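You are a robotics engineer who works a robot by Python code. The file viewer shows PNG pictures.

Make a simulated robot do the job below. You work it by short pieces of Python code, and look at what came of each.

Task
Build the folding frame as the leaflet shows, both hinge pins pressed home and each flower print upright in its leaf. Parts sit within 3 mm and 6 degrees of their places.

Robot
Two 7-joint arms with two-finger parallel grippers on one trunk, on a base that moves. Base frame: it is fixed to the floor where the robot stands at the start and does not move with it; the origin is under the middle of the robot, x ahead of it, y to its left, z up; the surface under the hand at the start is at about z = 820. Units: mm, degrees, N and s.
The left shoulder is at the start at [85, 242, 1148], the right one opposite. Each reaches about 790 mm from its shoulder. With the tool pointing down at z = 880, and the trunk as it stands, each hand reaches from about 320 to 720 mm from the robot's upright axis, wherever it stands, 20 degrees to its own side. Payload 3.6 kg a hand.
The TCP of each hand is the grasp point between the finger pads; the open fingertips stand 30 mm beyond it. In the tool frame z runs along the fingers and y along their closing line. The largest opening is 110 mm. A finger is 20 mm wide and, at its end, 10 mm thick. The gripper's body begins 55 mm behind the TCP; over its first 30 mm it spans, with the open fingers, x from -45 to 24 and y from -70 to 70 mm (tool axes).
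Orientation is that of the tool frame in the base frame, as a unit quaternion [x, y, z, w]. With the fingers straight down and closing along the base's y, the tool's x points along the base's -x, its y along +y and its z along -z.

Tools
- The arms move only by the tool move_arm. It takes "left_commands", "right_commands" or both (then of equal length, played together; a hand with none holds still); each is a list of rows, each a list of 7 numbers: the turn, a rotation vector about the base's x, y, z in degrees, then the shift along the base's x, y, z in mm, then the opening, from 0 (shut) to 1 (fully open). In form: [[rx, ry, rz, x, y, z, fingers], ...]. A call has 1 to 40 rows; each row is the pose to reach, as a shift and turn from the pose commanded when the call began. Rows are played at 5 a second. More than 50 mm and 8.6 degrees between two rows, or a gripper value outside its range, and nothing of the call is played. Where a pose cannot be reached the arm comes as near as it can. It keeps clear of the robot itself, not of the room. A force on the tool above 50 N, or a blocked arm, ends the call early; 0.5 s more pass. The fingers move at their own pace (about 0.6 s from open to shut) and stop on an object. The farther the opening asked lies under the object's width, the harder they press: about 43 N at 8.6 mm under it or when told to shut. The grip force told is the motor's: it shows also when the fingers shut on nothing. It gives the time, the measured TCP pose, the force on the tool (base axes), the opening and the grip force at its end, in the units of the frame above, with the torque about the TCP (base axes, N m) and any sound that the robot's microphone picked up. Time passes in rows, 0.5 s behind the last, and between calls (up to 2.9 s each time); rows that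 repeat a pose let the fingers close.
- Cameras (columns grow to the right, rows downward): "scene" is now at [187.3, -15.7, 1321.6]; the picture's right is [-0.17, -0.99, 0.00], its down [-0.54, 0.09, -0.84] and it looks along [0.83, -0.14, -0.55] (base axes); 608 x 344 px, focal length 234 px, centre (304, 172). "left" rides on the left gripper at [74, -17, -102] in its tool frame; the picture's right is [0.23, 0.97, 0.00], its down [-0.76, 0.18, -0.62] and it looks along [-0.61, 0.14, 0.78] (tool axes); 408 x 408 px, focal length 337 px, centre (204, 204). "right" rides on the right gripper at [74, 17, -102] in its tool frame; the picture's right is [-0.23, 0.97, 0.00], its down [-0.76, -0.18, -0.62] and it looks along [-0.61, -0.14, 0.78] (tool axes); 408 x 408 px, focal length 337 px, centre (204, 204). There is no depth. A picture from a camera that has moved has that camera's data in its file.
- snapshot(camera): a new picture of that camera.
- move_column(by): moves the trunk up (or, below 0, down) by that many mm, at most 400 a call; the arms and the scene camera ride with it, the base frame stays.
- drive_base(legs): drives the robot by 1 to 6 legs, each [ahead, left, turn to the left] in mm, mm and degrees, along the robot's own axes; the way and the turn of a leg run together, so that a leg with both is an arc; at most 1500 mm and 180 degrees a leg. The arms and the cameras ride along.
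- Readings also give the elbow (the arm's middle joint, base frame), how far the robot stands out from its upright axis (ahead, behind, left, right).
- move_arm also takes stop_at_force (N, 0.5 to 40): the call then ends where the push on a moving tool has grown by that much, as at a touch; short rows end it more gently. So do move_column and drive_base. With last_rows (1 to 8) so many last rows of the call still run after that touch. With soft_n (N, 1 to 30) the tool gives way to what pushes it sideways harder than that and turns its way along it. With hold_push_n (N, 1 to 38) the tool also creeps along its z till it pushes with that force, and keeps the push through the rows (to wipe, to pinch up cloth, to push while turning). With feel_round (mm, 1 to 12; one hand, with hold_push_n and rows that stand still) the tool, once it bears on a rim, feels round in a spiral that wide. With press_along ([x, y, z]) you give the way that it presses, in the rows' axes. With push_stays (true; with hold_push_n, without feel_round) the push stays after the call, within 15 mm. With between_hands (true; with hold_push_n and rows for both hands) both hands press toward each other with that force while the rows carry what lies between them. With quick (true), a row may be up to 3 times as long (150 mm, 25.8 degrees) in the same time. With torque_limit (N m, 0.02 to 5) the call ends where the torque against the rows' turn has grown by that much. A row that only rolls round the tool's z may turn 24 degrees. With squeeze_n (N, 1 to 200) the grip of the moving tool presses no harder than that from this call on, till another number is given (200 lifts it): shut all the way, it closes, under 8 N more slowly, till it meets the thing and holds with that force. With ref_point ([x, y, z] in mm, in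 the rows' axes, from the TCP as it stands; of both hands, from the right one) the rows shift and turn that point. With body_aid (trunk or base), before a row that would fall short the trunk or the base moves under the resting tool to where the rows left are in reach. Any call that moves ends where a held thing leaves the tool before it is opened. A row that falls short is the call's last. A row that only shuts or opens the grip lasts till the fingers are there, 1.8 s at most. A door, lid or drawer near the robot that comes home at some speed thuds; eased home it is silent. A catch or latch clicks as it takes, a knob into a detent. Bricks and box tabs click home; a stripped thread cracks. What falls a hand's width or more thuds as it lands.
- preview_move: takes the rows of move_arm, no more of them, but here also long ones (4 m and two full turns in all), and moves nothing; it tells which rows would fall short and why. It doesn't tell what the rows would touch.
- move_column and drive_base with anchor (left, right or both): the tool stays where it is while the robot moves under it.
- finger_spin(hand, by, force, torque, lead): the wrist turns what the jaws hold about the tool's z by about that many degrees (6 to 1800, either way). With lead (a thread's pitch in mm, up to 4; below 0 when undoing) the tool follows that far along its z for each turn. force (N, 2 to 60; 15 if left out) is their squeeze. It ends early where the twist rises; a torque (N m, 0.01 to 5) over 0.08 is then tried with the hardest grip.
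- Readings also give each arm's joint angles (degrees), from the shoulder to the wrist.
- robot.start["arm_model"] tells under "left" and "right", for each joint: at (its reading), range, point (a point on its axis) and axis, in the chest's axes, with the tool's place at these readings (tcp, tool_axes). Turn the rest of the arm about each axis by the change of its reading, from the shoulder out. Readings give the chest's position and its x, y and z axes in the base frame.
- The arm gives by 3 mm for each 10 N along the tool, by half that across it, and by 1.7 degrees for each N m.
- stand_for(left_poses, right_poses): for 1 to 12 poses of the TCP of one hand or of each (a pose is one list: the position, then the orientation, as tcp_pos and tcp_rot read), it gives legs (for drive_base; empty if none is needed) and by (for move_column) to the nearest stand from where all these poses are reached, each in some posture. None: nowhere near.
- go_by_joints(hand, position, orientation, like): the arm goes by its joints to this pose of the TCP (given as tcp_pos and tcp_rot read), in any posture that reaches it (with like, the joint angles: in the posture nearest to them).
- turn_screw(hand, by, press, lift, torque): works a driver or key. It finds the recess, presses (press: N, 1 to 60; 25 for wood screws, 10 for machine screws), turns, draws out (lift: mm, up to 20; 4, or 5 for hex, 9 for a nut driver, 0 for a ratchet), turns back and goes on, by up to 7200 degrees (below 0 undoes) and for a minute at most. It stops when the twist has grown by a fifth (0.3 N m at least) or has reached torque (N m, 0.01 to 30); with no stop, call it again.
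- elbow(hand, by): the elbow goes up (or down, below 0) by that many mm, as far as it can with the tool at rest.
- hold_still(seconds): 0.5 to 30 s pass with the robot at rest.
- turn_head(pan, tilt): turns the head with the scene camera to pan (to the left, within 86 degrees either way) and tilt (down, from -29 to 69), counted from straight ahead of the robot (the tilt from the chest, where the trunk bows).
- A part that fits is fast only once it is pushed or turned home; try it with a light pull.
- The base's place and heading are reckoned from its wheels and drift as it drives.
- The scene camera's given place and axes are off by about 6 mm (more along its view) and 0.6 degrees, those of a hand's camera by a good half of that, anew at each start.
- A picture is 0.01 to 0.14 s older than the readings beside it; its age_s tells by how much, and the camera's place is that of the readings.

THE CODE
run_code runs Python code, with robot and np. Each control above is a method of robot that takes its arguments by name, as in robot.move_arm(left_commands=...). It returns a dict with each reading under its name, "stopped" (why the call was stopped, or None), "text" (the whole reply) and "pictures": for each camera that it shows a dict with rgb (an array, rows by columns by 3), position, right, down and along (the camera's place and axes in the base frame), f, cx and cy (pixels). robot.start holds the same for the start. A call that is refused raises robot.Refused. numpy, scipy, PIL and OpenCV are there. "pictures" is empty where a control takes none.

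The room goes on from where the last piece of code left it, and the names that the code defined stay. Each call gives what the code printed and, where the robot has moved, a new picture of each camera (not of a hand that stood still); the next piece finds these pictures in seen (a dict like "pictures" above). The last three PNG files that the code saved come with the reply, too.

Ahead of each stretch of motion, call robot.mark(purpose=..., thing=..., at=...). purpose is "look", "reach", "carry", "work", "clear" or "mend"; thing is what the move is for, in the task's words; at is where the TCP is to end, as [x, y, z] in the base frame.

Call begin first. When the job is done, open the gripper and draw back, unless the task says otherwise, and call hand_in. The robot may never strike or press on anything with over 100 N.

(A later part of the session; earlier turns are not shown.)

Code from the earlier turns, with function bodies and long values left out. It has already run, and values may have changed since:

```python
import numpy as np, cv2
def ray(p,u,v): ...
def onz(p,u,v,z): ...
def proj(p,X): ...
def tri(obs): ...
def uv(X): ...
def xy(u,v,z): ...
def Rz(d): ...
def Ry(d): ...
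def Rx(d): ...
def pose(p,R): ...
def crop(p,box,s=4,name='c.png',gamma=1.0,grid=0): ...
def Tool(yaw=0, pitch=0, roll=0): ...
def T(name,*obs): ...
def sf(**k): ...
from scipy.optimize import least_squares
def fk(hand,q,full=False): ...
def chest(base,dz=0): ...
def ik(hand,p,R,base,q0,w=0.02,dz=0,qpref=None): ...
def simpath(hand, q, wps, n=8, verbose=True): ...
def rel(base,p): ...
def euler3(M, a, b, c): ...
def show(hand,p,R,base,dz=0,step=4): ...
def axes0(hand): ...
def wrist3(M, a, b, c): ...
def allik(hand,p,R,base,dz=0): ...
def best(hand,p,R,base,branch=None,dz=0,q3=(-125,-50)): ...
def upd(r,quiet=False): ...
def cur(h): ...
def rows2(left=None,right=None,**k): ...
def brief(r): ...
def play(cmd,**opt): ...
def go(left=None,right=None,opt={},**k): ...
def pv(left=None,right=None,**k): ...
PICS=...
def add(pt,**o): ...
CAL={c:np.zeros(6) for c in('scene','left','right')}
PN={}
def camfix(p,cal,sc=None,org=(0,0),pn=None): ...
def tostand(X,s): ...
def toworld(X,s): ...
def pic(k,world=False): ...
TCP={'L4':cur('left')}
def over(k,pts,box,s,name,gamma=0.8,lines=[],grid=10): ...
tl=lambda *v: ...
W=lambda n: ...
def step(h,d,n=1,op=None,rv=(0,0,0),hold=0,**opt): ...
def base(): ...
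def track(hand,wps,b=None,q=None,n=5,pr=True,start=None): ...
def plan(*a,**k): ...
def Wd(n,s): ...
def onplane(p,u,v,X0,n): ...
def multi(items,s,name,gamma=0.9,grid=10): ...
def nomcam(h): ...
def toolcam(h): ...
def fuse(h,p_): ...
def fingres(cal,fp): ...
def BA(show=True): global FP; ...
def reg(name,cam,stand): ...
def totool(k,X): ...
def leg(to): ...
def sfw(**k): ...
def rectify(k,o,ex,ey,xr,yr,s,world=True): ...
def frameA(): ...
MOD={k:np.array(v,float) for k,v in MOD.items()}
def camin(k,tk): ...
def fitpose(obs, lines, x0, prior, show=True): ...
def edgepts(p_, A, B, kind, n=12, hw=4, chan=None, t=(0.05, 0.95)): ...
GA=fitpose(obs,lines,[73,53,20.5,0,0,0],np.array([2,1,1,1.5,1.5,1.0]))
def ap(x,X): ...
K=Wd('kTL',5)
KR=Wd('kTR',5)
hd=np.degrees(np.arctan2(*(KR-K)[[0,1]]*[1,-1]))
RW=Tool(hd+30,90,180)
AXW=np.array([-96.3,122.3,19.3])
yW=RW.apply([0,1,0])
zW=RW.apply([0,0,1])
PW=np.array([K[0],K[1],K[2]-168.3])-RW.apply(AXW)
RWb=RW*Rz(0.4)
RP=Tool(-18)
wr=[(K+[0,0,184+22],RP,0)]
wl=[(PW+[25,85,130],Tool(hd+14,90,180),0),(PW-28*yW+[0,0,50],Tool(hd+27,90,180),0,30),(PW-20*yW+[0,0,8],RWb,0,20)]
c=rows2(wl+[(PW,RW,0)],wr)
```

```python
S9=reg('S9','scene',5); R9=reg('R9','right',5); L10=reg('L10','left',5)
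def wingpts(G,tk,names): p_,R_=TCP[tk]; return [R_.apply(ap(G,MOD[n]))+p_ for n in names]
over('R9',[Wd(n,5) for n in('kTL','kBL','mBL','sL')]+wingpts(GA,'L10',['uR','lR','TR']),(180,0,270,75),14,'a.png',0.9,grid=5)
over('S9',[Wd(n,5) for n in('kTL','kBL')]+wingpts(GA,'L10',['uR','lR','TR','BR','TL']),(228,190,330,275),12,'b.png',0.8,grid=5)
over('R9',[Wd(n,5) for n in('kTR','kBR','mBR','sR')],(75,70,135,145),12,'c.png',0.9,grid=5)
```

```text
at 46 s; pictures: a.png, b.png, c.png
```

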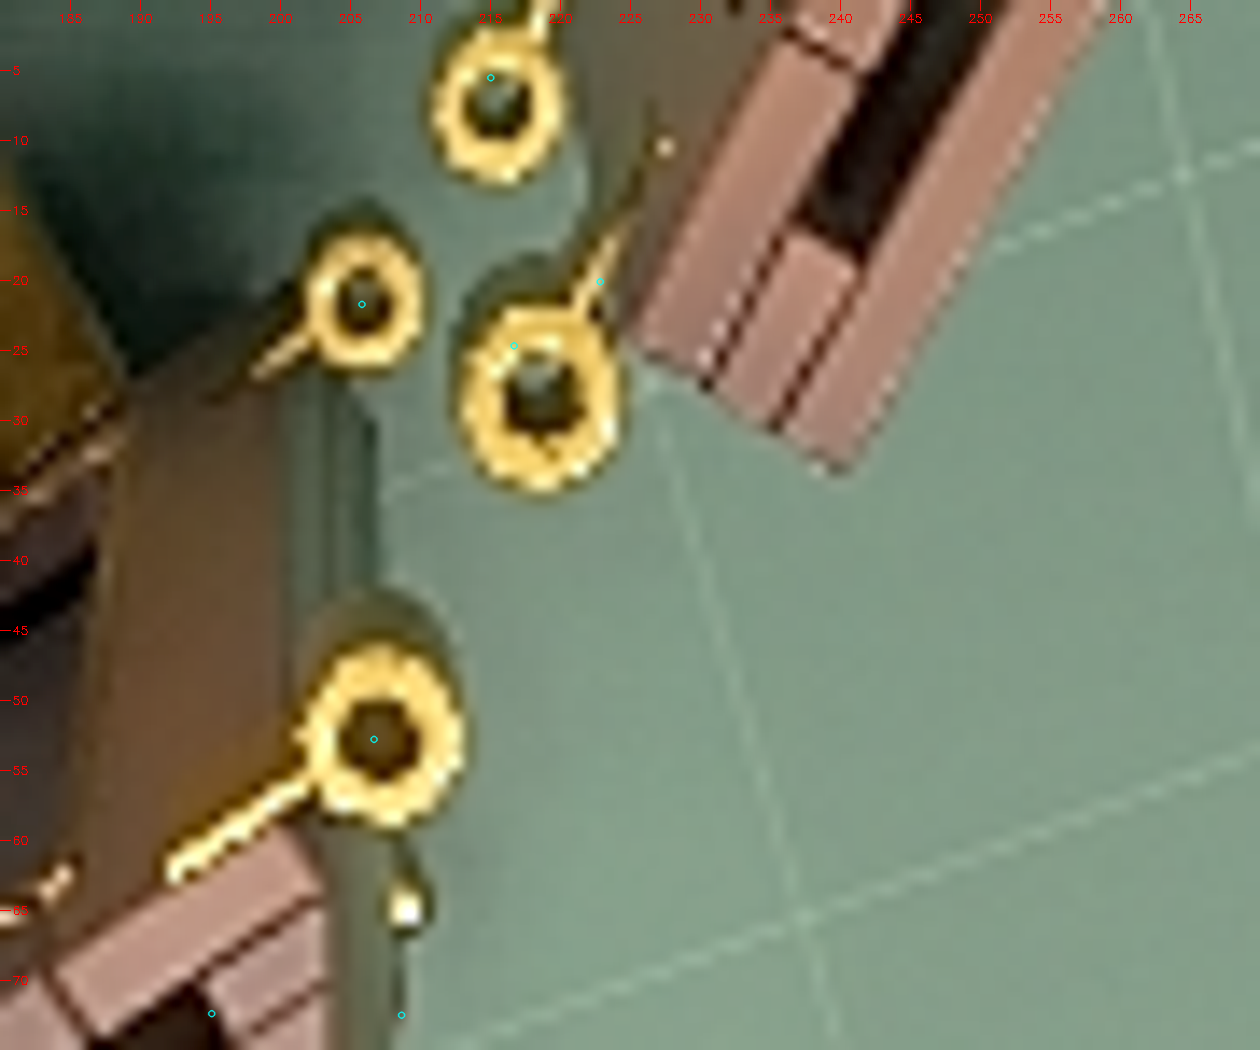

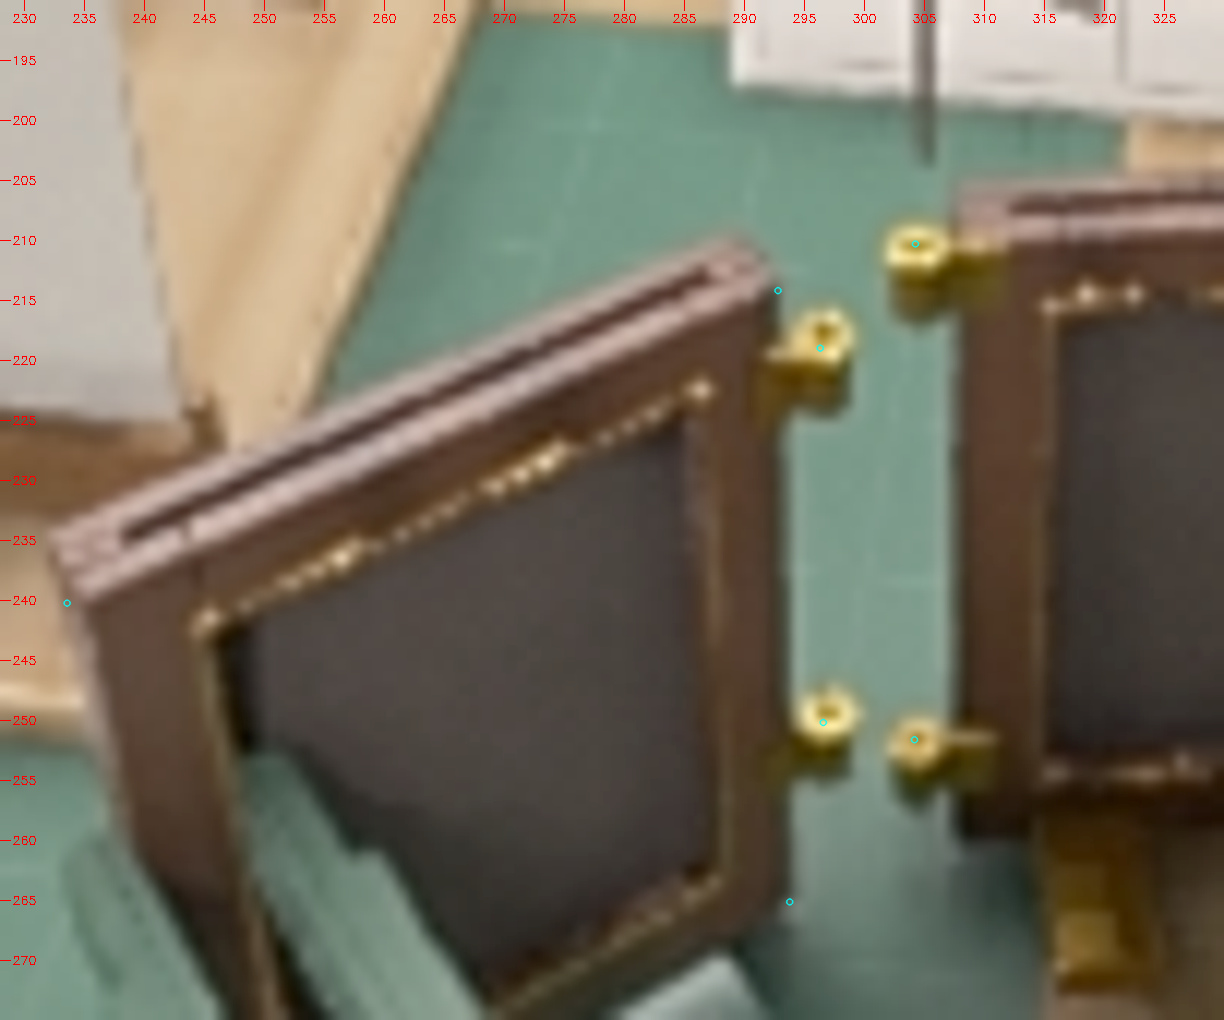

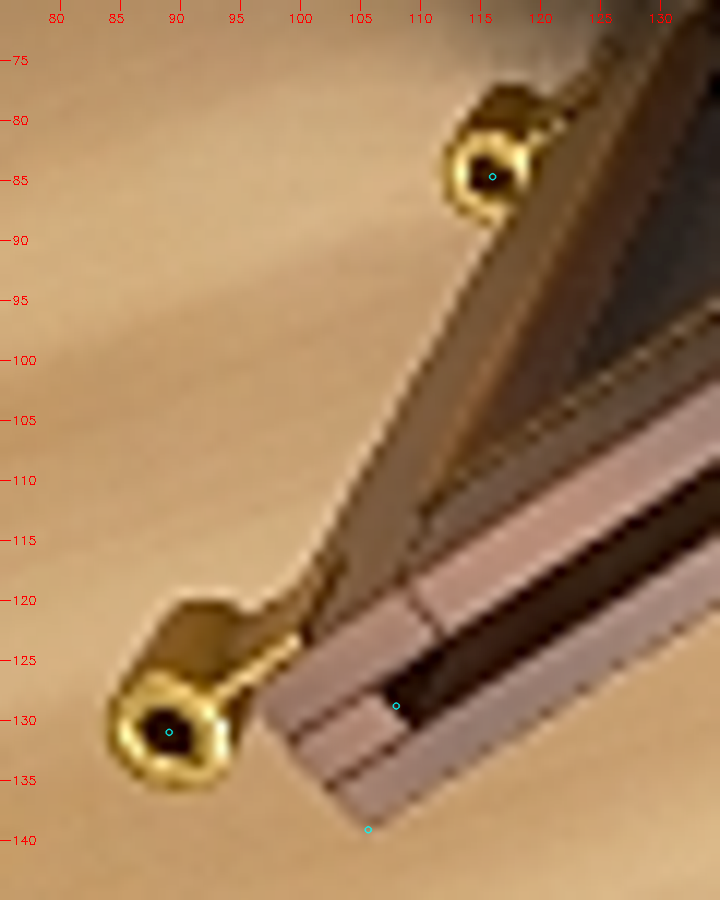

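```python
from scipy.ndimage import map_coordinates
def ring(p_,u,v,r):
    # centre of a bright knuckle ring of mid radius about r px
    g=p_['rgb'].astype(float)@np.array([0.6,0.6,-0.5]); th=np.linspace(0,2*np.pi,48,endpoint=False); best_=None
    from scipy.optimize import minimize
    d=np.array([u-p_['cx'],v-p_['cy']]); 
    def sc(x):
        ca,sa=np.cos(th),np.sin(th); f=lambda k:np.minimum(map_coordinates(g,[x[1]+k*x[3]*sa-.5,x[0]+k*x[2]*ca-.5],order=1,mode='nearest'),170).mean()
        return -(f(0.8)+f(1.2)-f(0.45)-f(1.6))
    s=minimize(sc,[u,v,r,r*1.08],method='Nelder-Mead',options=dict(initial_simplex=np.array([u,v,r,r*1.08])+np.r_[np.zeros((1,4)),np.eye(4)*0.5],xatol=.02,fatol=.02)); return s.x
for a_ in [(207.1,52.7,4.4),(205.9,21.5,3.2),(218.6,28.2,4.3),(215.5,7.4,3.4),(89,131,3.8),(115.8,84.5,2.8)]: print(ring(R9,*a_).round(2).tolist())
add('kTL',R9=(207.1,52.7),S9=(304.3,210.4)); add('kBL',R9=(205.95,21.5),S9=(304.4,251.6)); add('kTR',R9=(89,131)); add('kBR',R9=(115.7,84.6)); add('mBR',R9=(106.2,139.4)); add('sR',R9=(107.8,129.3)); add('sL',R9=(195,72.7),S9=(312,207.3))
add('lfBL',R9=(304,155)); BA(False)
K=Wd('kTL',5); KB=Wd('kBL',5); KR=Wd('kTR',5); print(K,KB,KR,PN['R9'].round(2))
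MOD.update(TRb=np.array([0,62,14.5]),TLb=np.array([0,-62,14.5]),sR=np.array([0,52,7.7]),sL=np.array([0,-52,7.7]))
cR=camin('R9','L10'); cS=camin('S9','L10')
obs=[(cR,MOD['uR'],(218.6,28.2),.2),(cR,MOD['lR'],(215.5,7.4),.2),(cR,MOD['TR'],(225.2,24.8),.7),(cR,MOD['TRb'],(240.3,34.2),.7),(cR,MOD['sR'],(239.4,17.3),.7)]
obs+=[(cS,MOD[n],u,.5) for n,u in dict(TL=(234.7,240.3),TR=(293,213.3),uR=(296.6,217.7),lR=(297,249.2),wTL=(245.2,242),wTR=(286.3,222.3),TLb=(231.7,234.7),TRb=(289.3,209.8),wBR=(288,263.7)).items()]
GA2=fitpose(obs,[],[72,52.5,20.5,0,0,0],np.array([1,2,2,1.5,1.5,0.4]))
for n,X in zip(('uR','lR','BL','BR'),wingpts(GA2,'L10',['uR','lR','BL','BR'])): print(n,X,ap(GA2,MOD[n]))
print(TCP['L10'][0],np.degrees((TCP['L10'][1]*RW.inv()).as_rotvec()).round(2))
```

```text
[207.23, 52.75, 4.36, 4.56]
[205.98, 21.73, 3.15, 3.57]
[218.69, 28.53, 4.32, 4.75]
[215.66, 7.7, 3.53, 3.93]
[89.1, 130.99, 3.4, 3.32]
[115.7, 84.61, 2.47, 2.68]
[ 608.7 -227.7  991.4] [ 608.7 -227.8  857.8] [ 609.7 -367.   991.4] [-0.1 -0.1 -0.  -0.   0.   0. ]
fit [71.93, 54.15, 21.46, -0.1, -0.25, 0.08] sd [0.6, 0.18, 0.5, 0.37, 0.14, 0.12] 
 res [ 0.   0.8  0.1 -0.  -0.5 -0.9 -0.4 -1.2  0.  -0.5 -0.2 -0.9 -0.3 -0.3
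 -0.5  0.6 -0.4  0.8 -0.3  0.5  0.3  0.6  0.   0.2 -0.4 -1.1  0.7 -0.3
 -0.1  0.8  0.5 -0.1 -0.2  0.2]
uR [ 599.8 -210.2  979.2] [ 54.7 124.   20.6]
lR [ 599.  -209.6  879.1] [-45.4 123.9  20.1]
BL [532.7 -95.  829.3] [-96.3  -8.1  20.8]
BR [ 595.2 -202.1  828.1] [-96.5 115.9  20.6]
[ 519.1 -113.2  925.4] [ 0.4  0.2 -0.1]
at 46 s; pictures: none, as the robot has not moved
```

```python
rv=-0.33*zW+0.22*yW
r=step('left',np.r_[(6*yW)[:2],-2.5],n=2,rv=rv)
r=step('left',[0,0,-7],n=7,stop_at_force=2.5,hold=0)
```

```text
t 47.1 stopped None
  left [ 523.7 -119.9  923.9] [0.681, 0.184, 0.683, -0.189] F [ 0.6 -0.4 -0.9] T [0.0, 0.07, 0.02] w 17.0 g 42.7 q [49, 6, -84, 101, 9, -152, -36]
  right [ 606.9 -229.2 1196.6] [0.159, 0.987, 0.0, 0.0] F [ 0.2 -0.1 -0.6] T [-0.01, -0.01, -0.01] w 11.5 g 43.7 q [132, 11, -99, 61, -108, 129, -153]
  >> left joints allow a turn about the tool's z of: [150.0, -240.0]
  >> stops so far: 1
t 48.9 stopped stopped in row 7 (left hand): the force on the tool changed by as much as was asked; the commanded pose now lies on the row's line, as far along as the tool got
  left [ 522.4 -120.5  919.3] [0.68, 0.185, 0.684, -0.186] F [ 0.2  0.2 -1.3] T [0.04, 0.0, -0.02] w 17.0 g 42.9 q [46, 6, -82, 101, 1, -146, -41]
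  right [ 606.9 -229.1 1196.4] [0.159, 0.987, 0.0, 0.0] F [-0.7  0.8 -0.9] T [0.0, 0.01, -0.03] w 11.5 g 42.8 q [132, 11, -99, 61, -108, 129, -153]
  >> left joints allow a turn about the tool's z of: [150.0, -220.0]
  >> stops so far: 1
  >> stopped in row 7 (left hand): the force on the tool changed by as much as was asked; the commanded pose now lies on the row's line, as far along as the tool got
at 49 s; pictures: scene, left
```

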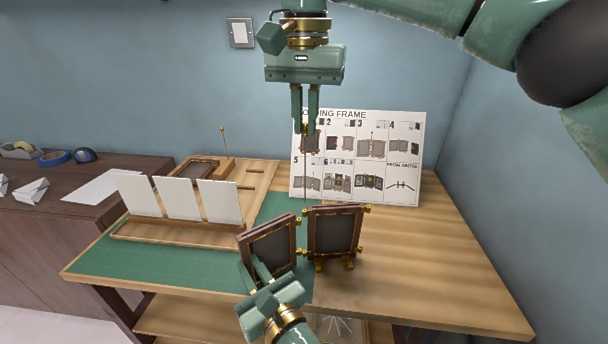

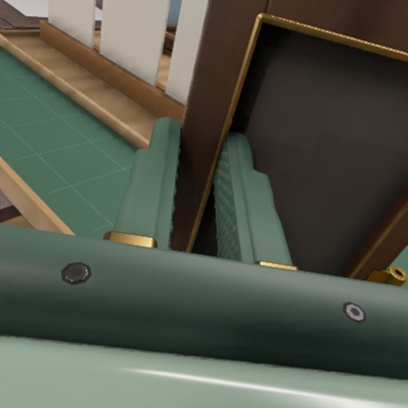

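```python
def snap(cam,name,stand):
    p_=robot.snapshot(camera=cam)['pictures'][cam]
    if cam!='scene': p_,TCP[name]=fuse(cam,p_)
    PICS[name]=(p_,cam,stand); return p_
R10=snap('right','R10',5); S10=reg('S10','scene',5); L11=reg('L11','left',5)
def tie(k,pts):
    # shift picture k's pose so that known points fall on their pixels
    p_,cam,s=PICS[k]
    def f(x): c=camfix(p_,CAL[cam],pn=x); return np.r_[np.concatenate([(proj(c,X)-u)/0.15 for X,u in pts]),x/[.45,.45,.45,.09,.09,.09]]
    PN[k]=least_squares(f,np.zeros(6)).x; return PN[k]
c=pic('R10'); g={}
for n,X,r_ in [('kT',K,4.4),('kB',KB,3.2),('kR',KR,3.5)]+list(zip(('u','l'),wingpts(GA2,'L11',['uR','lR']),(4.2,3.4))):
    g[n]=ring(R10,*proj(c,X),r_)[:2]; print(n,proj(c,X).round(2).tolist(),g[n].round(2).tolist())
tie('R10',[(K,g['kT']),(KB,g['kB']),(KR,g['kR'])]); c=pic('R10')
print('upper',onz(c,*g['u'],K[2]-17.1)-K,'lower',onz(c,*g['l'],K[2]-117.2)-K)
over('R10',[K,KB,onz(c,*g['u'],K[2]-17.1),onz(c,*g['l'],K[2]-117.2)],(185,0,255,70),12,'a.png',0.9,grid=5)
crop(S10,(285,195,325,270),12,'b.png',0.8,5);
```

```text
kT [206.93, 53.61] [207.31, 53.53]
kB [205.96, 22.27] [206.08, 22.29]
kR [89.03, 131.7] [89.04, 131.93]
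u [214.22, 34.85] [214.47, 33.23]
l [212.21, 14.05] [212.34, 12.82]
upper [ -7.2  12.1 -17.1] lower [  -7.    12.2 -117.2]
at 49 s; pictures: a.png, b.png
```

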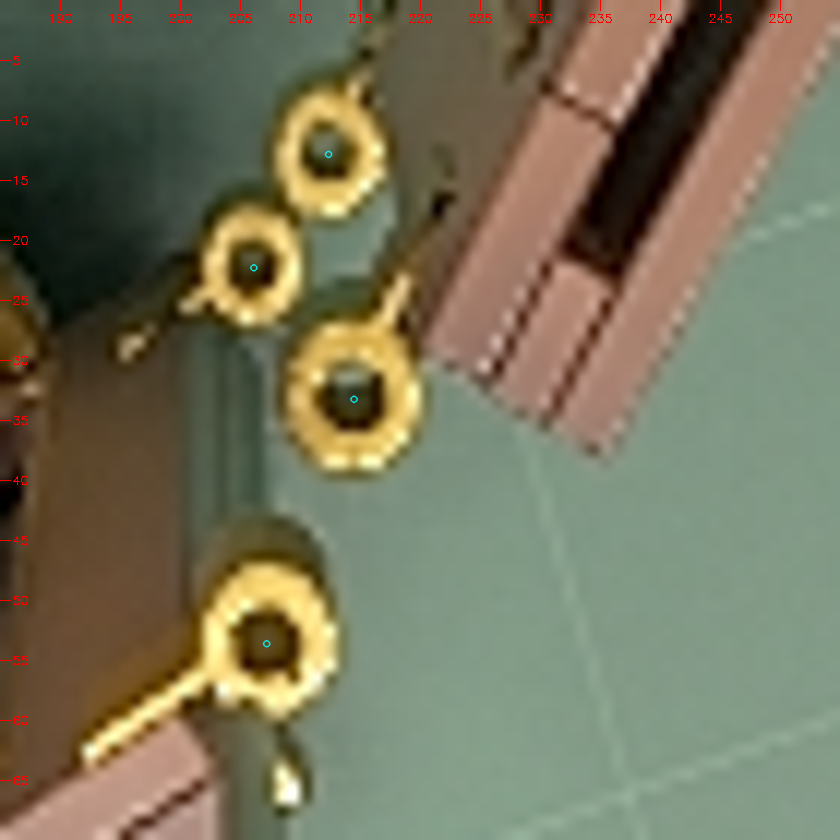

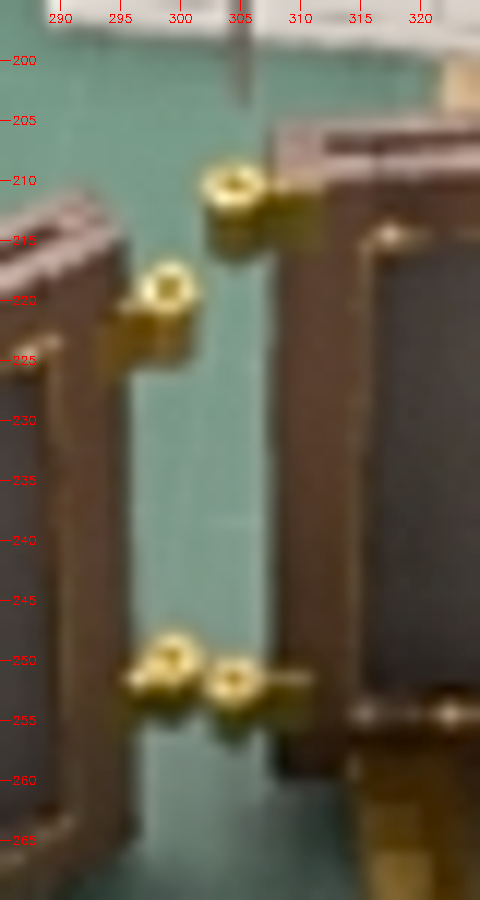

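```python
robot.mark(purpose="work",thing="left leaf",at=[530,-133,919])
k0=ring(R10,*g['kR'],3.5)[:2]; t0=ring(R10,*g['kT'],4.4)[:2]
r=step('left',[3.55,-6.1,-0.2],n=3)
R11=snap('right','R11',5); k1=ring(R11,*k0,3.5)[:2]; t1=ring(R11,*t0,4.4)[:2]; print(k1-k0,t1-t0)
crop(R11,(185,0,255,70),12,'a.png',0.9,5);
```

```text
t 49.8 stopped None
  left [ 527.7 -126.   918.6] [0.679, 0.186, 0.685, -0.187] F [-0.1  0.4  1. ] T [0.04, -0.09, 0.04] w 17.0 g 43.0 q [46, 4, -82, 99, 1, -146, -41]
  right [ 607.6 -228.5 1197. ] [0.159, 0.987, 0.0, 0.0] F [0.3 0.5 0.4] T [0.0, -0.02, -0.01] w 11.5 g 42.7 q [132, 11, -99, 61, -108, 129, -153]
  >> left joints allow a turn about the tool's z of: [150.0, -210.0]
  >> stops so far: 1
[0.1 0. ] [-0.2  0.1]
at 50 s; pictures: scene, left, a.png
```

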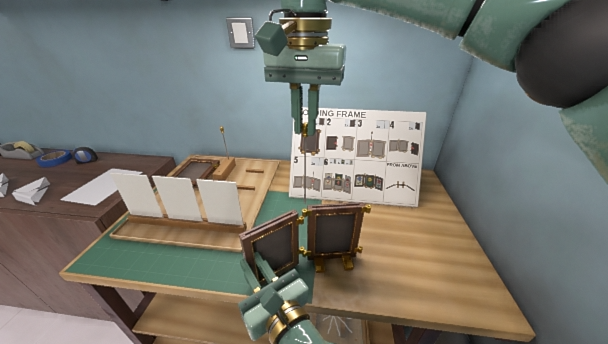

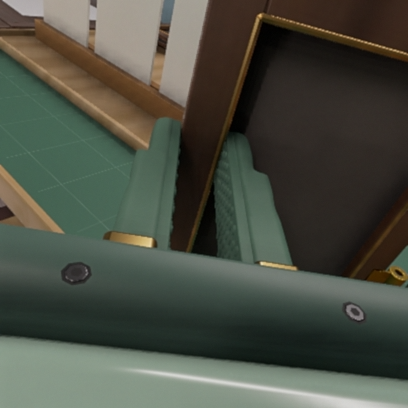

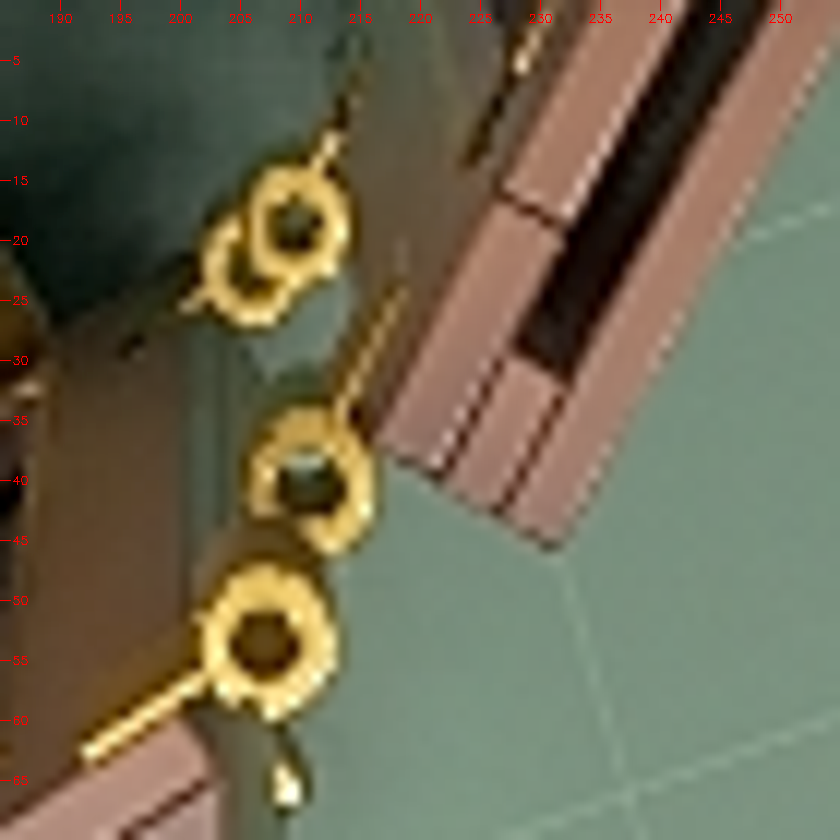

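```python
tie('R11',[(K,t1),(KB,g['kB']),(KR,k1)]); c=pic('R11')
gl=ring(R11,209.8,18.7,3.4)[:2]; gu=ring(R11,211,40.2,4.2)[:2]
du=onz(c,*gu,K[2]-17.1)-K; dl=onz(c,*gl,K[2]-117.2)-K; print(gu,gl,du.round(2).tolist(),dl.round(2).tolist())
d=-(du+dl)/2; d[2]=0
r=step('left',d,n=3)
R12=snap('right','R12',5); k2=ring(R12,*k0,3.5)[:2]; t2=ring(R12,*t0,4.4)[:2]; print(k2-k0,t2-t0)
tie('R12',[(K,t2),(KR,k2)]); c=pic('R12'); gl=ring(R12,*proj(c,K-[0,0,117.2]),3.4)[:2]; print('lower off',(onz(c,*gl,K[2]-117.2)-K).round(2).tolist())
th=np.linspace(0,2*np.pi,25); circ=lambda C,r_:[C+r_*np.array([np.cos(t),np.sin(t),0]) for t in th]
over('R12',[K,K-[0,0,117.2]],(185,5,245,75),14,'a.png',0.9,grid=5,lines=[circ(K-[0,0,33],5.2)[4:16]])
```

```text
[211.   40.6] [209.7  18.9] [-3.65, 6.58, -17.1] [-3.36, 6.65, -117.2]
t 50.7 stopped None
  left [ 530.6 -132.3  917.9] [0.68, 0.186, 0.684, -0.187] F [ 0.7  0.4 -1.1] T [0.01, 0.1, 0.02] w 17.0 g 43.1 q [47, 3, -82, 98, 1, -145, -41]
  right [ 607.9 -228.7 1196.9] [0.159, 0.987, 0.0, 0.0] F [-1.1 -0.4  0.1] T [0.04, -0.01, 0.03] w 11.5 g 42.8 q [132, 11, -99, 61, -108, 129, -153]
  >> left joints allow a turn about the tool's z of: [150.0, -210.0]
  >> stops so far: 1
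[ 0.2 -0. ] [0.1 0. ]
lower off [0.12, -0.57, -117.2]
at 51 s; pictures: scene, left, a.png
```

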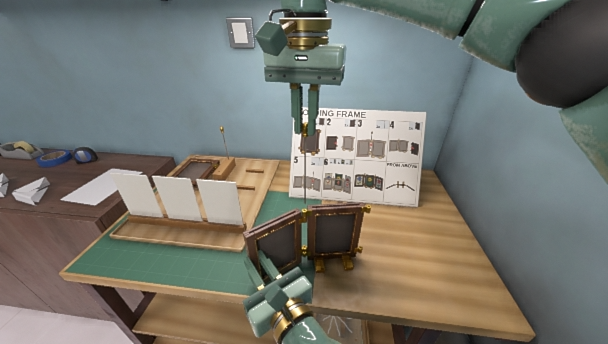

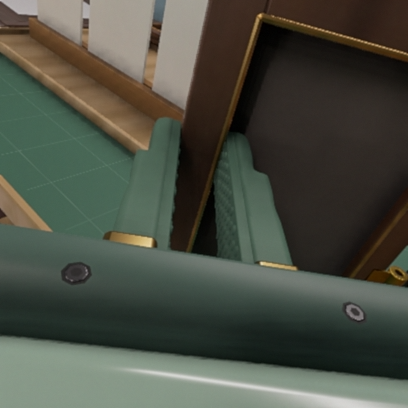

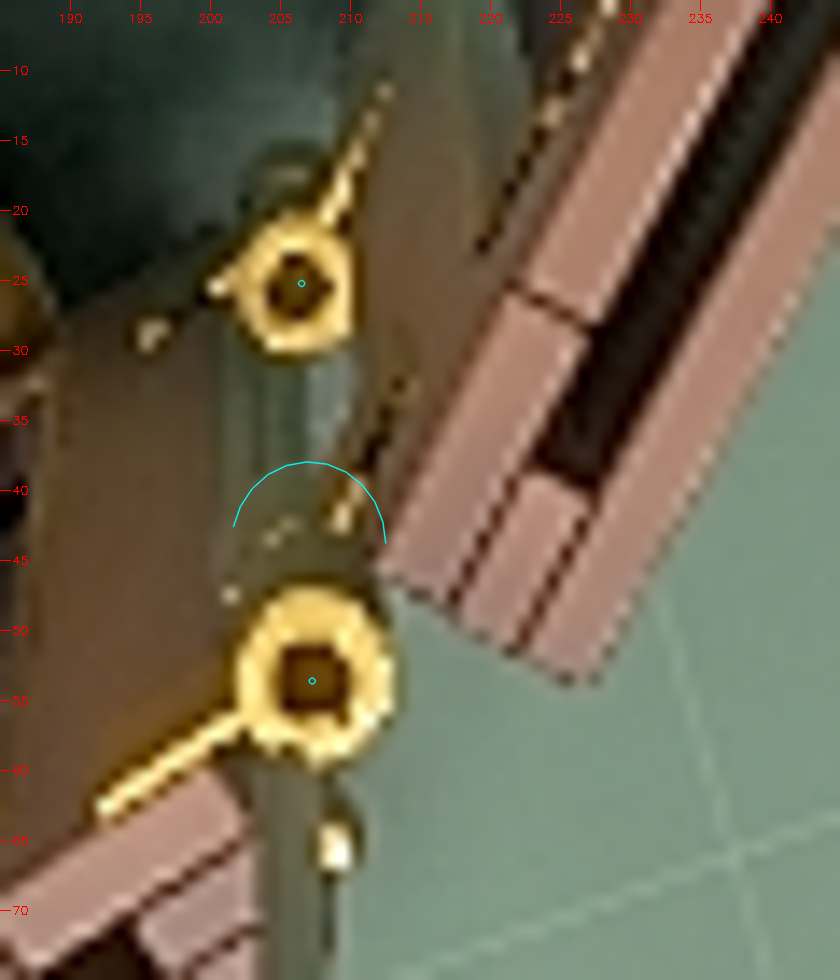

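```python
S11=reg('S11','scene',5); L12=reg('L12','left',5)
tie('S11',[(K,(304.3,210.5)),(KR,(368.5,206.7))])
multi([(S11,(290,140,320,260))],10,'a.png',0.8,5)
X,e=tri([(pic('R12'),205.5,59.3),(pic('S11'),305.0,203.8)]); print(X-K,e,totool('R12',X))
print(TCP['R12'][0]+TCP['R12'][1].apply([0.5,0.1,184])-K, np.degrees((TCP['R12'][1]*RP.inv()).as_rotvec()).round(2))
for z in (20,22,24): print(z,(onz(pic('R12'),205.5,59.3,K[2]+z)-K).round(2).tolist())
```

```text
[-1.4 -1.2 19.4] [0.2, 0.2] [ -0.2  -0.8 186.8]
[-1.8 -0.1 22.2] [-0.   0.1 -0.3]
20 [-1.53, -0.93, 20.0]
22 [-2.0, -0.65, 22.0]
24 [-2.47, -0.37, 24.0]
at 51 s; pictures: a.png
```

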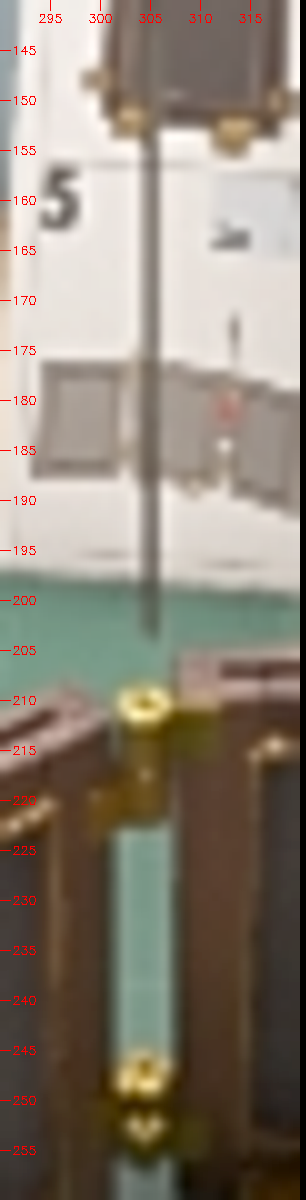

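```python
robot.mark(purpose="work",thing="hinge pin",at=[609,-228,1024])
rows=lambda d,n,op,rv=(0,0,0):[[float(x) for x in np.r_[np.array(rv)*(i+1)/n,np.array(d)*(i+1)/n,op]] for i in range(n)]
r=play(dict(right_commands=rows([1.5,1.0,-16],3,0),left_commands=rows([-0.1,0.45,0],3,0)))
R13=snap('right','R13',5); S12=snap('scene','S12',5)
multi([(R13,(190,20,230,85)),(S12,(290,190,320,255))],14,'a.png',0.8,5)
```

```text
t 51.6 stopped None
  left [ 530.5 -132.1  918. ] [0.68, 0.186, 0.685, -0.187] F [ 0.1  0.3 -1.9] T [0.01, 0.05, 0.0] w 17.0 g 42.7 q [47, 3, -82, 98, 1, -145, -42]
  right [ 608.7 -228.2 1180.5] [0.159, 0.987, 0.0, 0.0] F [-0.9  0.8 -0.2] T [-0.02, 0.02, -0.01] w 11.5 g 43.0 q [130, 12, -98, 63, -108, 127, -150]
  >> left joints allow a turn about the tool's z of: [150.0, -210.0]
  >> right joints allow a turn about the tool's z of: [340.0, -20.0]
  >> stops so far: 1
at 52 s; pictures: scene, right, left, a.png
```

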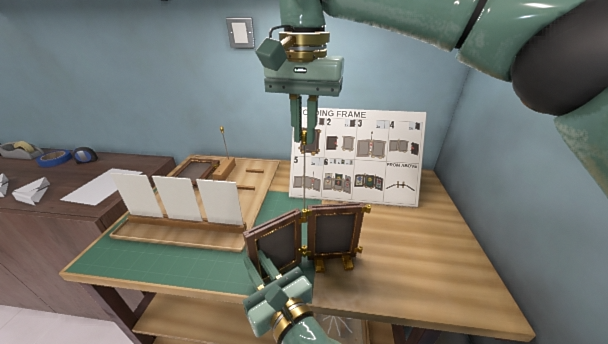

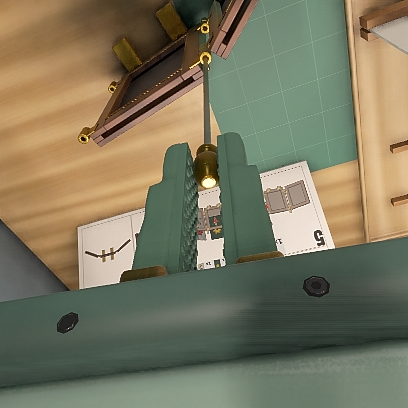

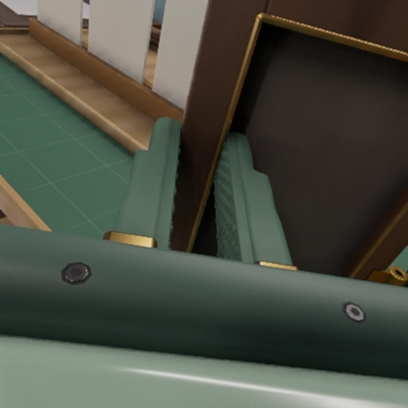

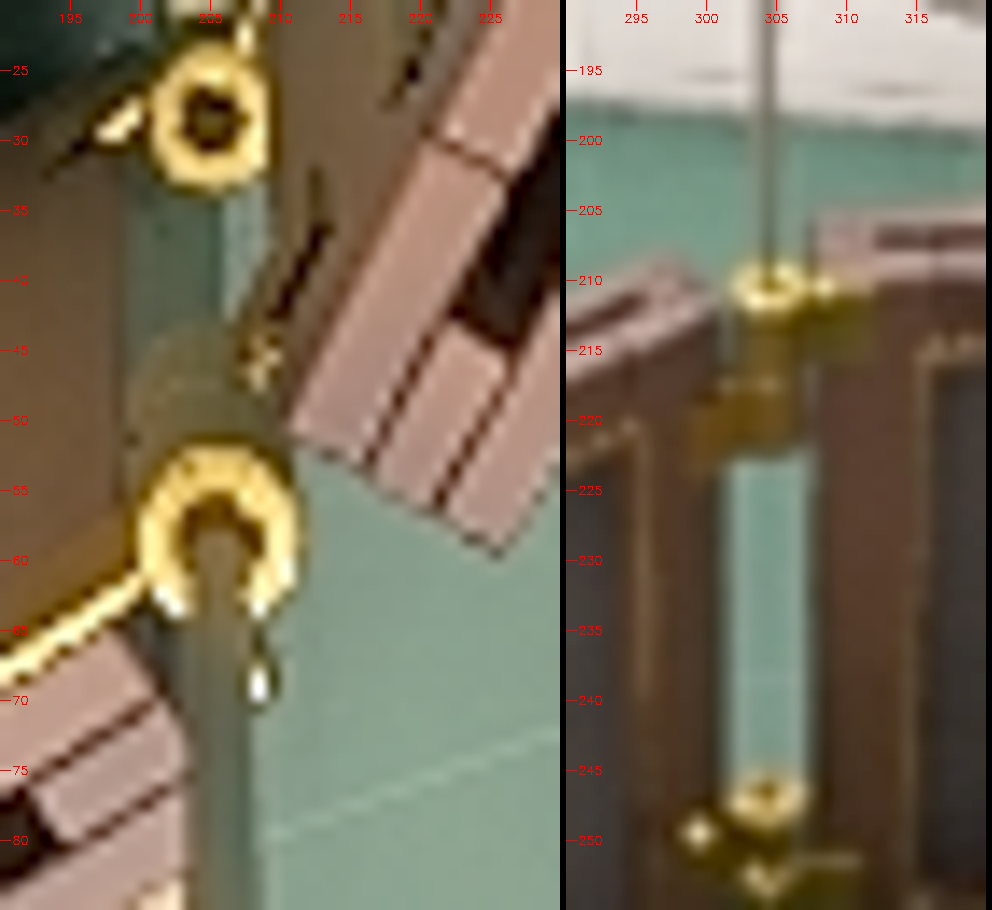

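```python
r=step('right',[0,0,-112],n=23,stop_at_force=4)
R14=snap('right','R14',5); S13=snap('scene','S13',5)
multi([(R14,(180,35,235,150)),(S13,(290,195,320,265))],9,'a.png',0.8,5)
```

```text
t 55.6 stopped stopped in row 17 (right hand): the force on the tool changed by as much as was asked; the commanded pose now lies on the row's line, as far along as the tool got
  left [ 530.6 -132.1  918. ] [0.68, 0.186, 0.684, -0.187] F [-0.8  0.2 -1.4] T [0.05, 0.06, -0.01] w 17.0 g 42.9 q [47, 3, -82, 98, 1, -145, -42]
  right [ 608.  -228.7 1105.5] [0.159, 0.987, 0.0, 0.0] F [ 0.7 -0.9 -2.7] T [-0.09, 0.03, 0.02] w 11.5 g 42.8 q [122, 16, -97, 74, -110, 118, -139]
  >> right joints allow a turn about the tool's z of: [330.0, -30.0]
  >> stops so far: 1
  >> stopped in row 17 (right hand): the force on the tool changed by as much as was asked; the commanded pose now lies on the row's line, as far along as the tool got
at 56 s; pictures: scene, right, a.png
```

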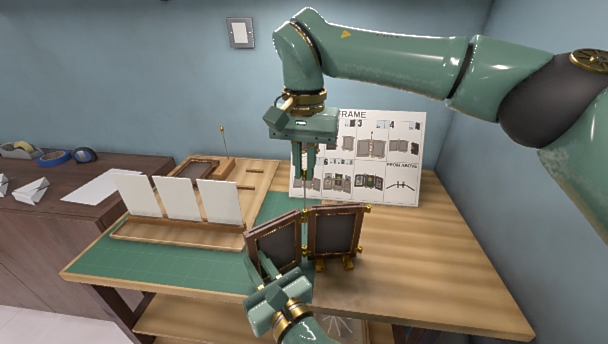

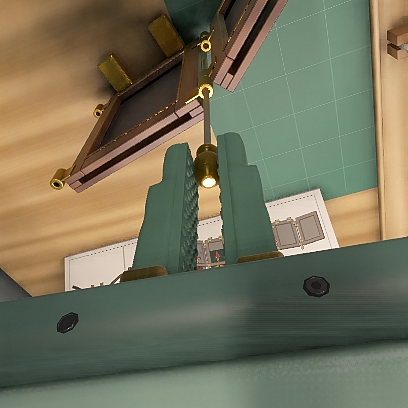

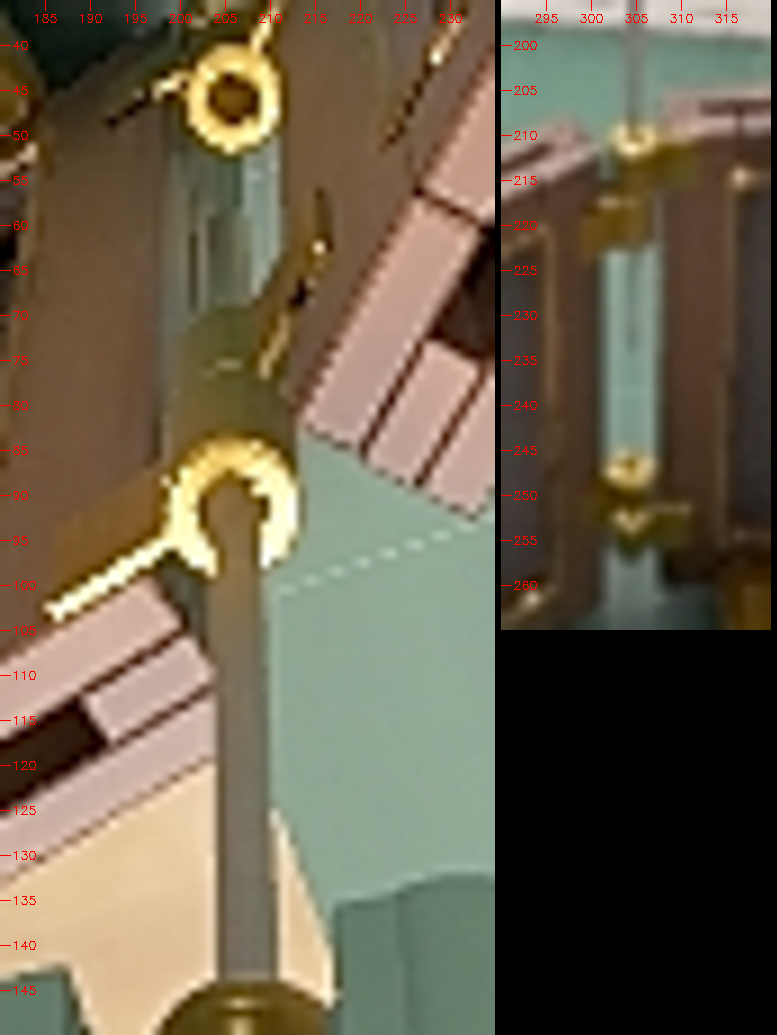

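```python
c=pic('R14'); t=ring(R14,205.9,91.5,5.6)[:2]; kr=ring(R14,*proj(c,KR),4.3)[:2]; kbr=ring(R14,*proj(c,Wd('kBR',5)),3)[:2]; lo=ring(R14,205.9,45.8,3.9)[:2]
print(t,proj(c,K),kr,proj(c,KR),kbr,proj(c,Wd('kBR',5)),lo,proj(c,K-[0,0,117.2]))
tie('R14',[(K,t),(KR,kr),(Wd('kBR',5),kbr)]); c=pic('R14'); print(PN['R14'].round(2))
print('lower hole',(onz(c,*lo,K[2]-117.2)-K).round(2).tolist(),'tip',(onz(c,205.2,59.3,K[2]-72)-K).round(2).tolist(),'head',(onz(c,207.6,182.5,TCP['R14'][0][2]-12.5)-K).round(2).tolist())
print(TCP['R13'][0],TCP['R14'][0])
```

```text
[205.8  91.8] [206.7  91.3] [ 56.9 184.5] [ 57.  183.8] [ 98.1 114. ] [ 98.3 113.7] [206.   46.1] [205.9  45.2]
[ 0.5 -0.3 -0.3 -0.  -0.   0.1]
lower hole [0.67, 0.3, -117.2] tip [-0.46, -0.03, -72.0] head [0.84, -0.35, 101.93]
[ 608.4 -227.3 1181.2] [ 608.4 -228.  1105.8]
at 56 s; pictures: none, as the robot has not moved
```

```python
n=15; rr=[]
for i in range(1,n+1):
    f_=min(1,i/3); rr.append([-0.08*f_,-0.42*f_,0,-0.8*f_,0.3*f_,-70*i/n,0.0])
r=play(dict(right_commands=rr),stop_at_force=8)
R15=snap('right','R15',5); S14=snap('scene','S14',5)
multi([(R15,(175,45,240,195)),(S14,(290,190,320,265))],7,'a.png',0.8,5)
```

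```text
t 56.7 stopped stopped in row 3 (right hand): the force on the tool changed by as much as was asked; the commanded pose now lies on the row's line, as far along as the tool got
  left [ 530.6 -132.1  918.3] [0.679, 0.186, 0.685, -0.185] F [0.1 1.1 0.7] T [-0.05, -0.01, 0.01] w 17.0 g 43.1 q [47, 3, -82, 98, 1, -145, -41]
  right [ 608.8 -227.3 1101.8] [0.159, 0.987, 0.0, 0.001] F [ 0.1 -0.4 -5.7] T [0.0, 0.04, -0.02] w 11.5 g 43.0 q [122, 17, -96, 74, -110, 117, -138]
  >> right joints allow a turn about the tool's z of: [330.0, -30.0]
  >> stops so far: 1
  >> stopped in row 3 (right hand): the force on the tool changed by as much as was asked; the commanded pose now lies on the row's line, as far along as the tool got
at 57 s; pictures: scene, right, left, a.png
```

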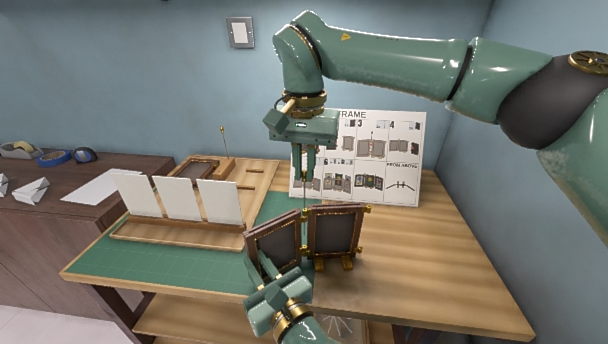

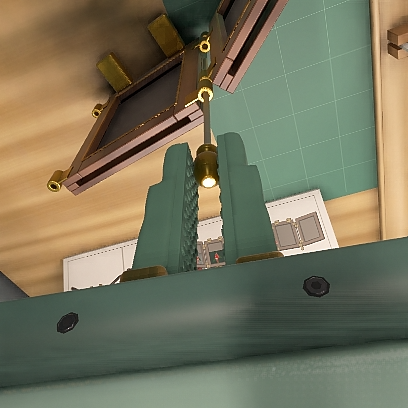

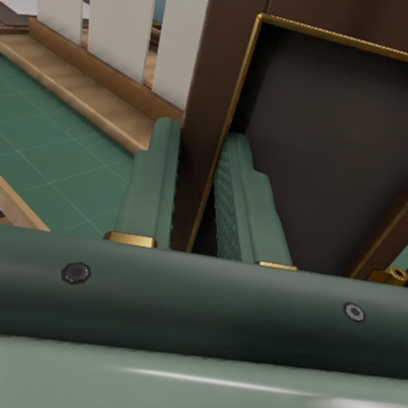

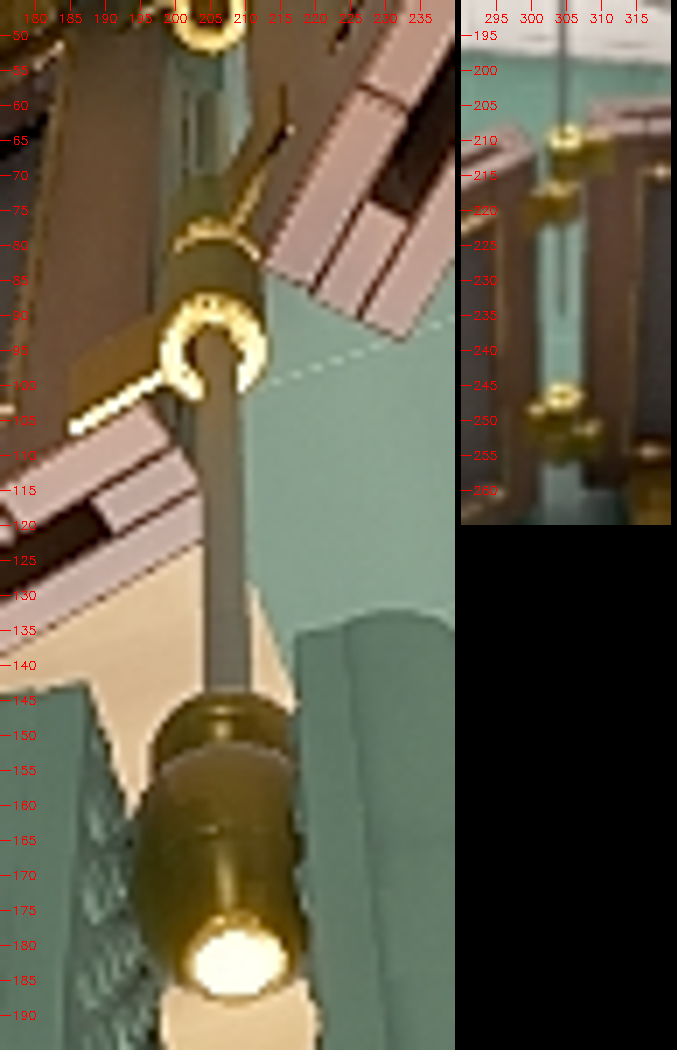

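```python
r=step('right',[0,0,-34],n=9,stop_at_force=25)
R16=snap('right','R16',5); S15=snap('scene','S15',5)
multi([(R16,(175,35,240,195)),(S15,(290,190,320,265))],7,'a.png',0.8,5)
```

```text
t 58.9 stopped None
  left [ 529.3 -131.5  919.3] [0.681, 0.186, 0.683, -0.187] F [ 1.2  1.3 -2.3] T [0.05, 0.13, 0.1] w 17.0 g 43.5 q [46, 3, -82, 98, 1, -145, -42]
  right [ 608.1 -227.9 1074.1] [0.159, 0.987, 0.003, 0.002] F [-0.3  1.   6.5] T [0.11, 0.05, -0.01] w 11.5 g 43.3 q [118, 18, -96, 77, -111, 113, -135]
  >> right joints allow a turn about the tool's z of: [330.0, -40.0]
  >> stops so far: 1
at 59 s; pictures: scene, right, left, a.png
```

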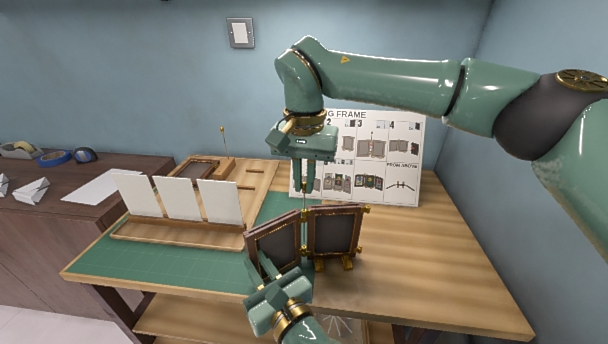

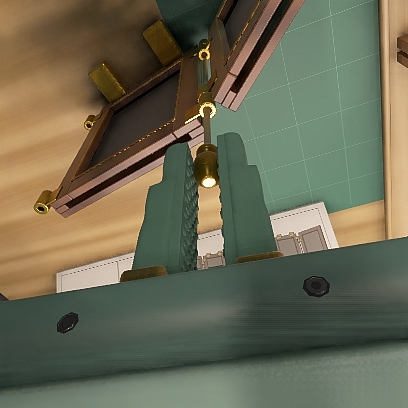

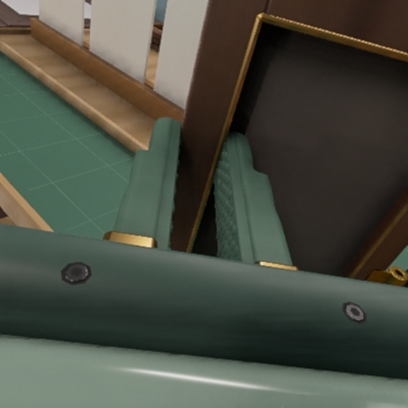

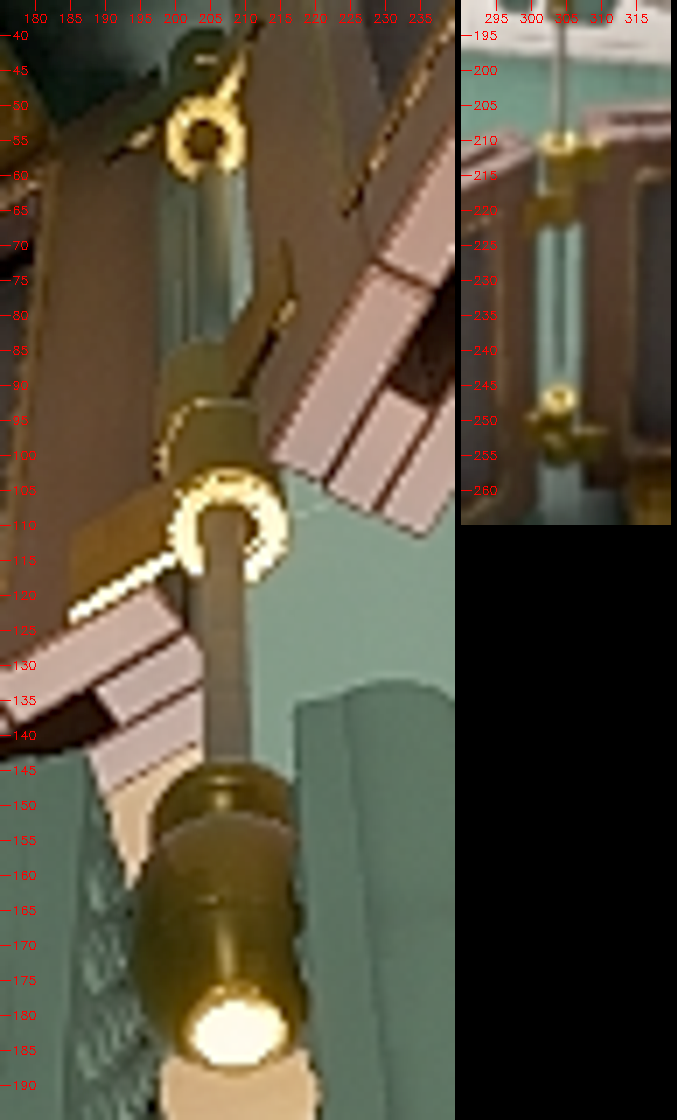

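```python
r=step('right',[0,0,-56],n=16,stop_at_force=15)
R17=snap('right','R17',5); S16=snap('scene','S16',5)
multi([(R17,(170,50,245,195)),(S16,(290,190,320,265))],7,'a.png',0.8,5)
```

```text
t 62.9 stopped stopped in row 16 (right hand): the force on the tool changed by as much as was asked; the commanded pose now lies on the row's line, as far along as the tool got
  left [ 529.5 -131.2  919.7] [0.68, 0.187, 0.683, -0.19] F [-0.4  0.7 -0.8] T [0.04, 0.07, -0.01] w 17.0 g 42.7 q [46, 3, -82, 98, 1, -145, -42]
  right [ 608.3 -226.3 1026.6] [0.158, 0.987, 0.004, 0.004] F [-0.9  0.5  0.7] T [0.01, -0.04, -0.02] w 11.5 g 43.2 q [113, 19, -97, 80, -112, 108, -130]
  >> right joints allow a turn about the tool's z of: [320.0, -40.0]
  >> heard: snap
  >> stops so far: 1
  >> stopped in row 16 (right hand): the force on the tool changed by as much as was asked; the commanded pose now lies on the row's line, as far along as the tool got
at 63 s; pictures: scene, right, left, a.png
```

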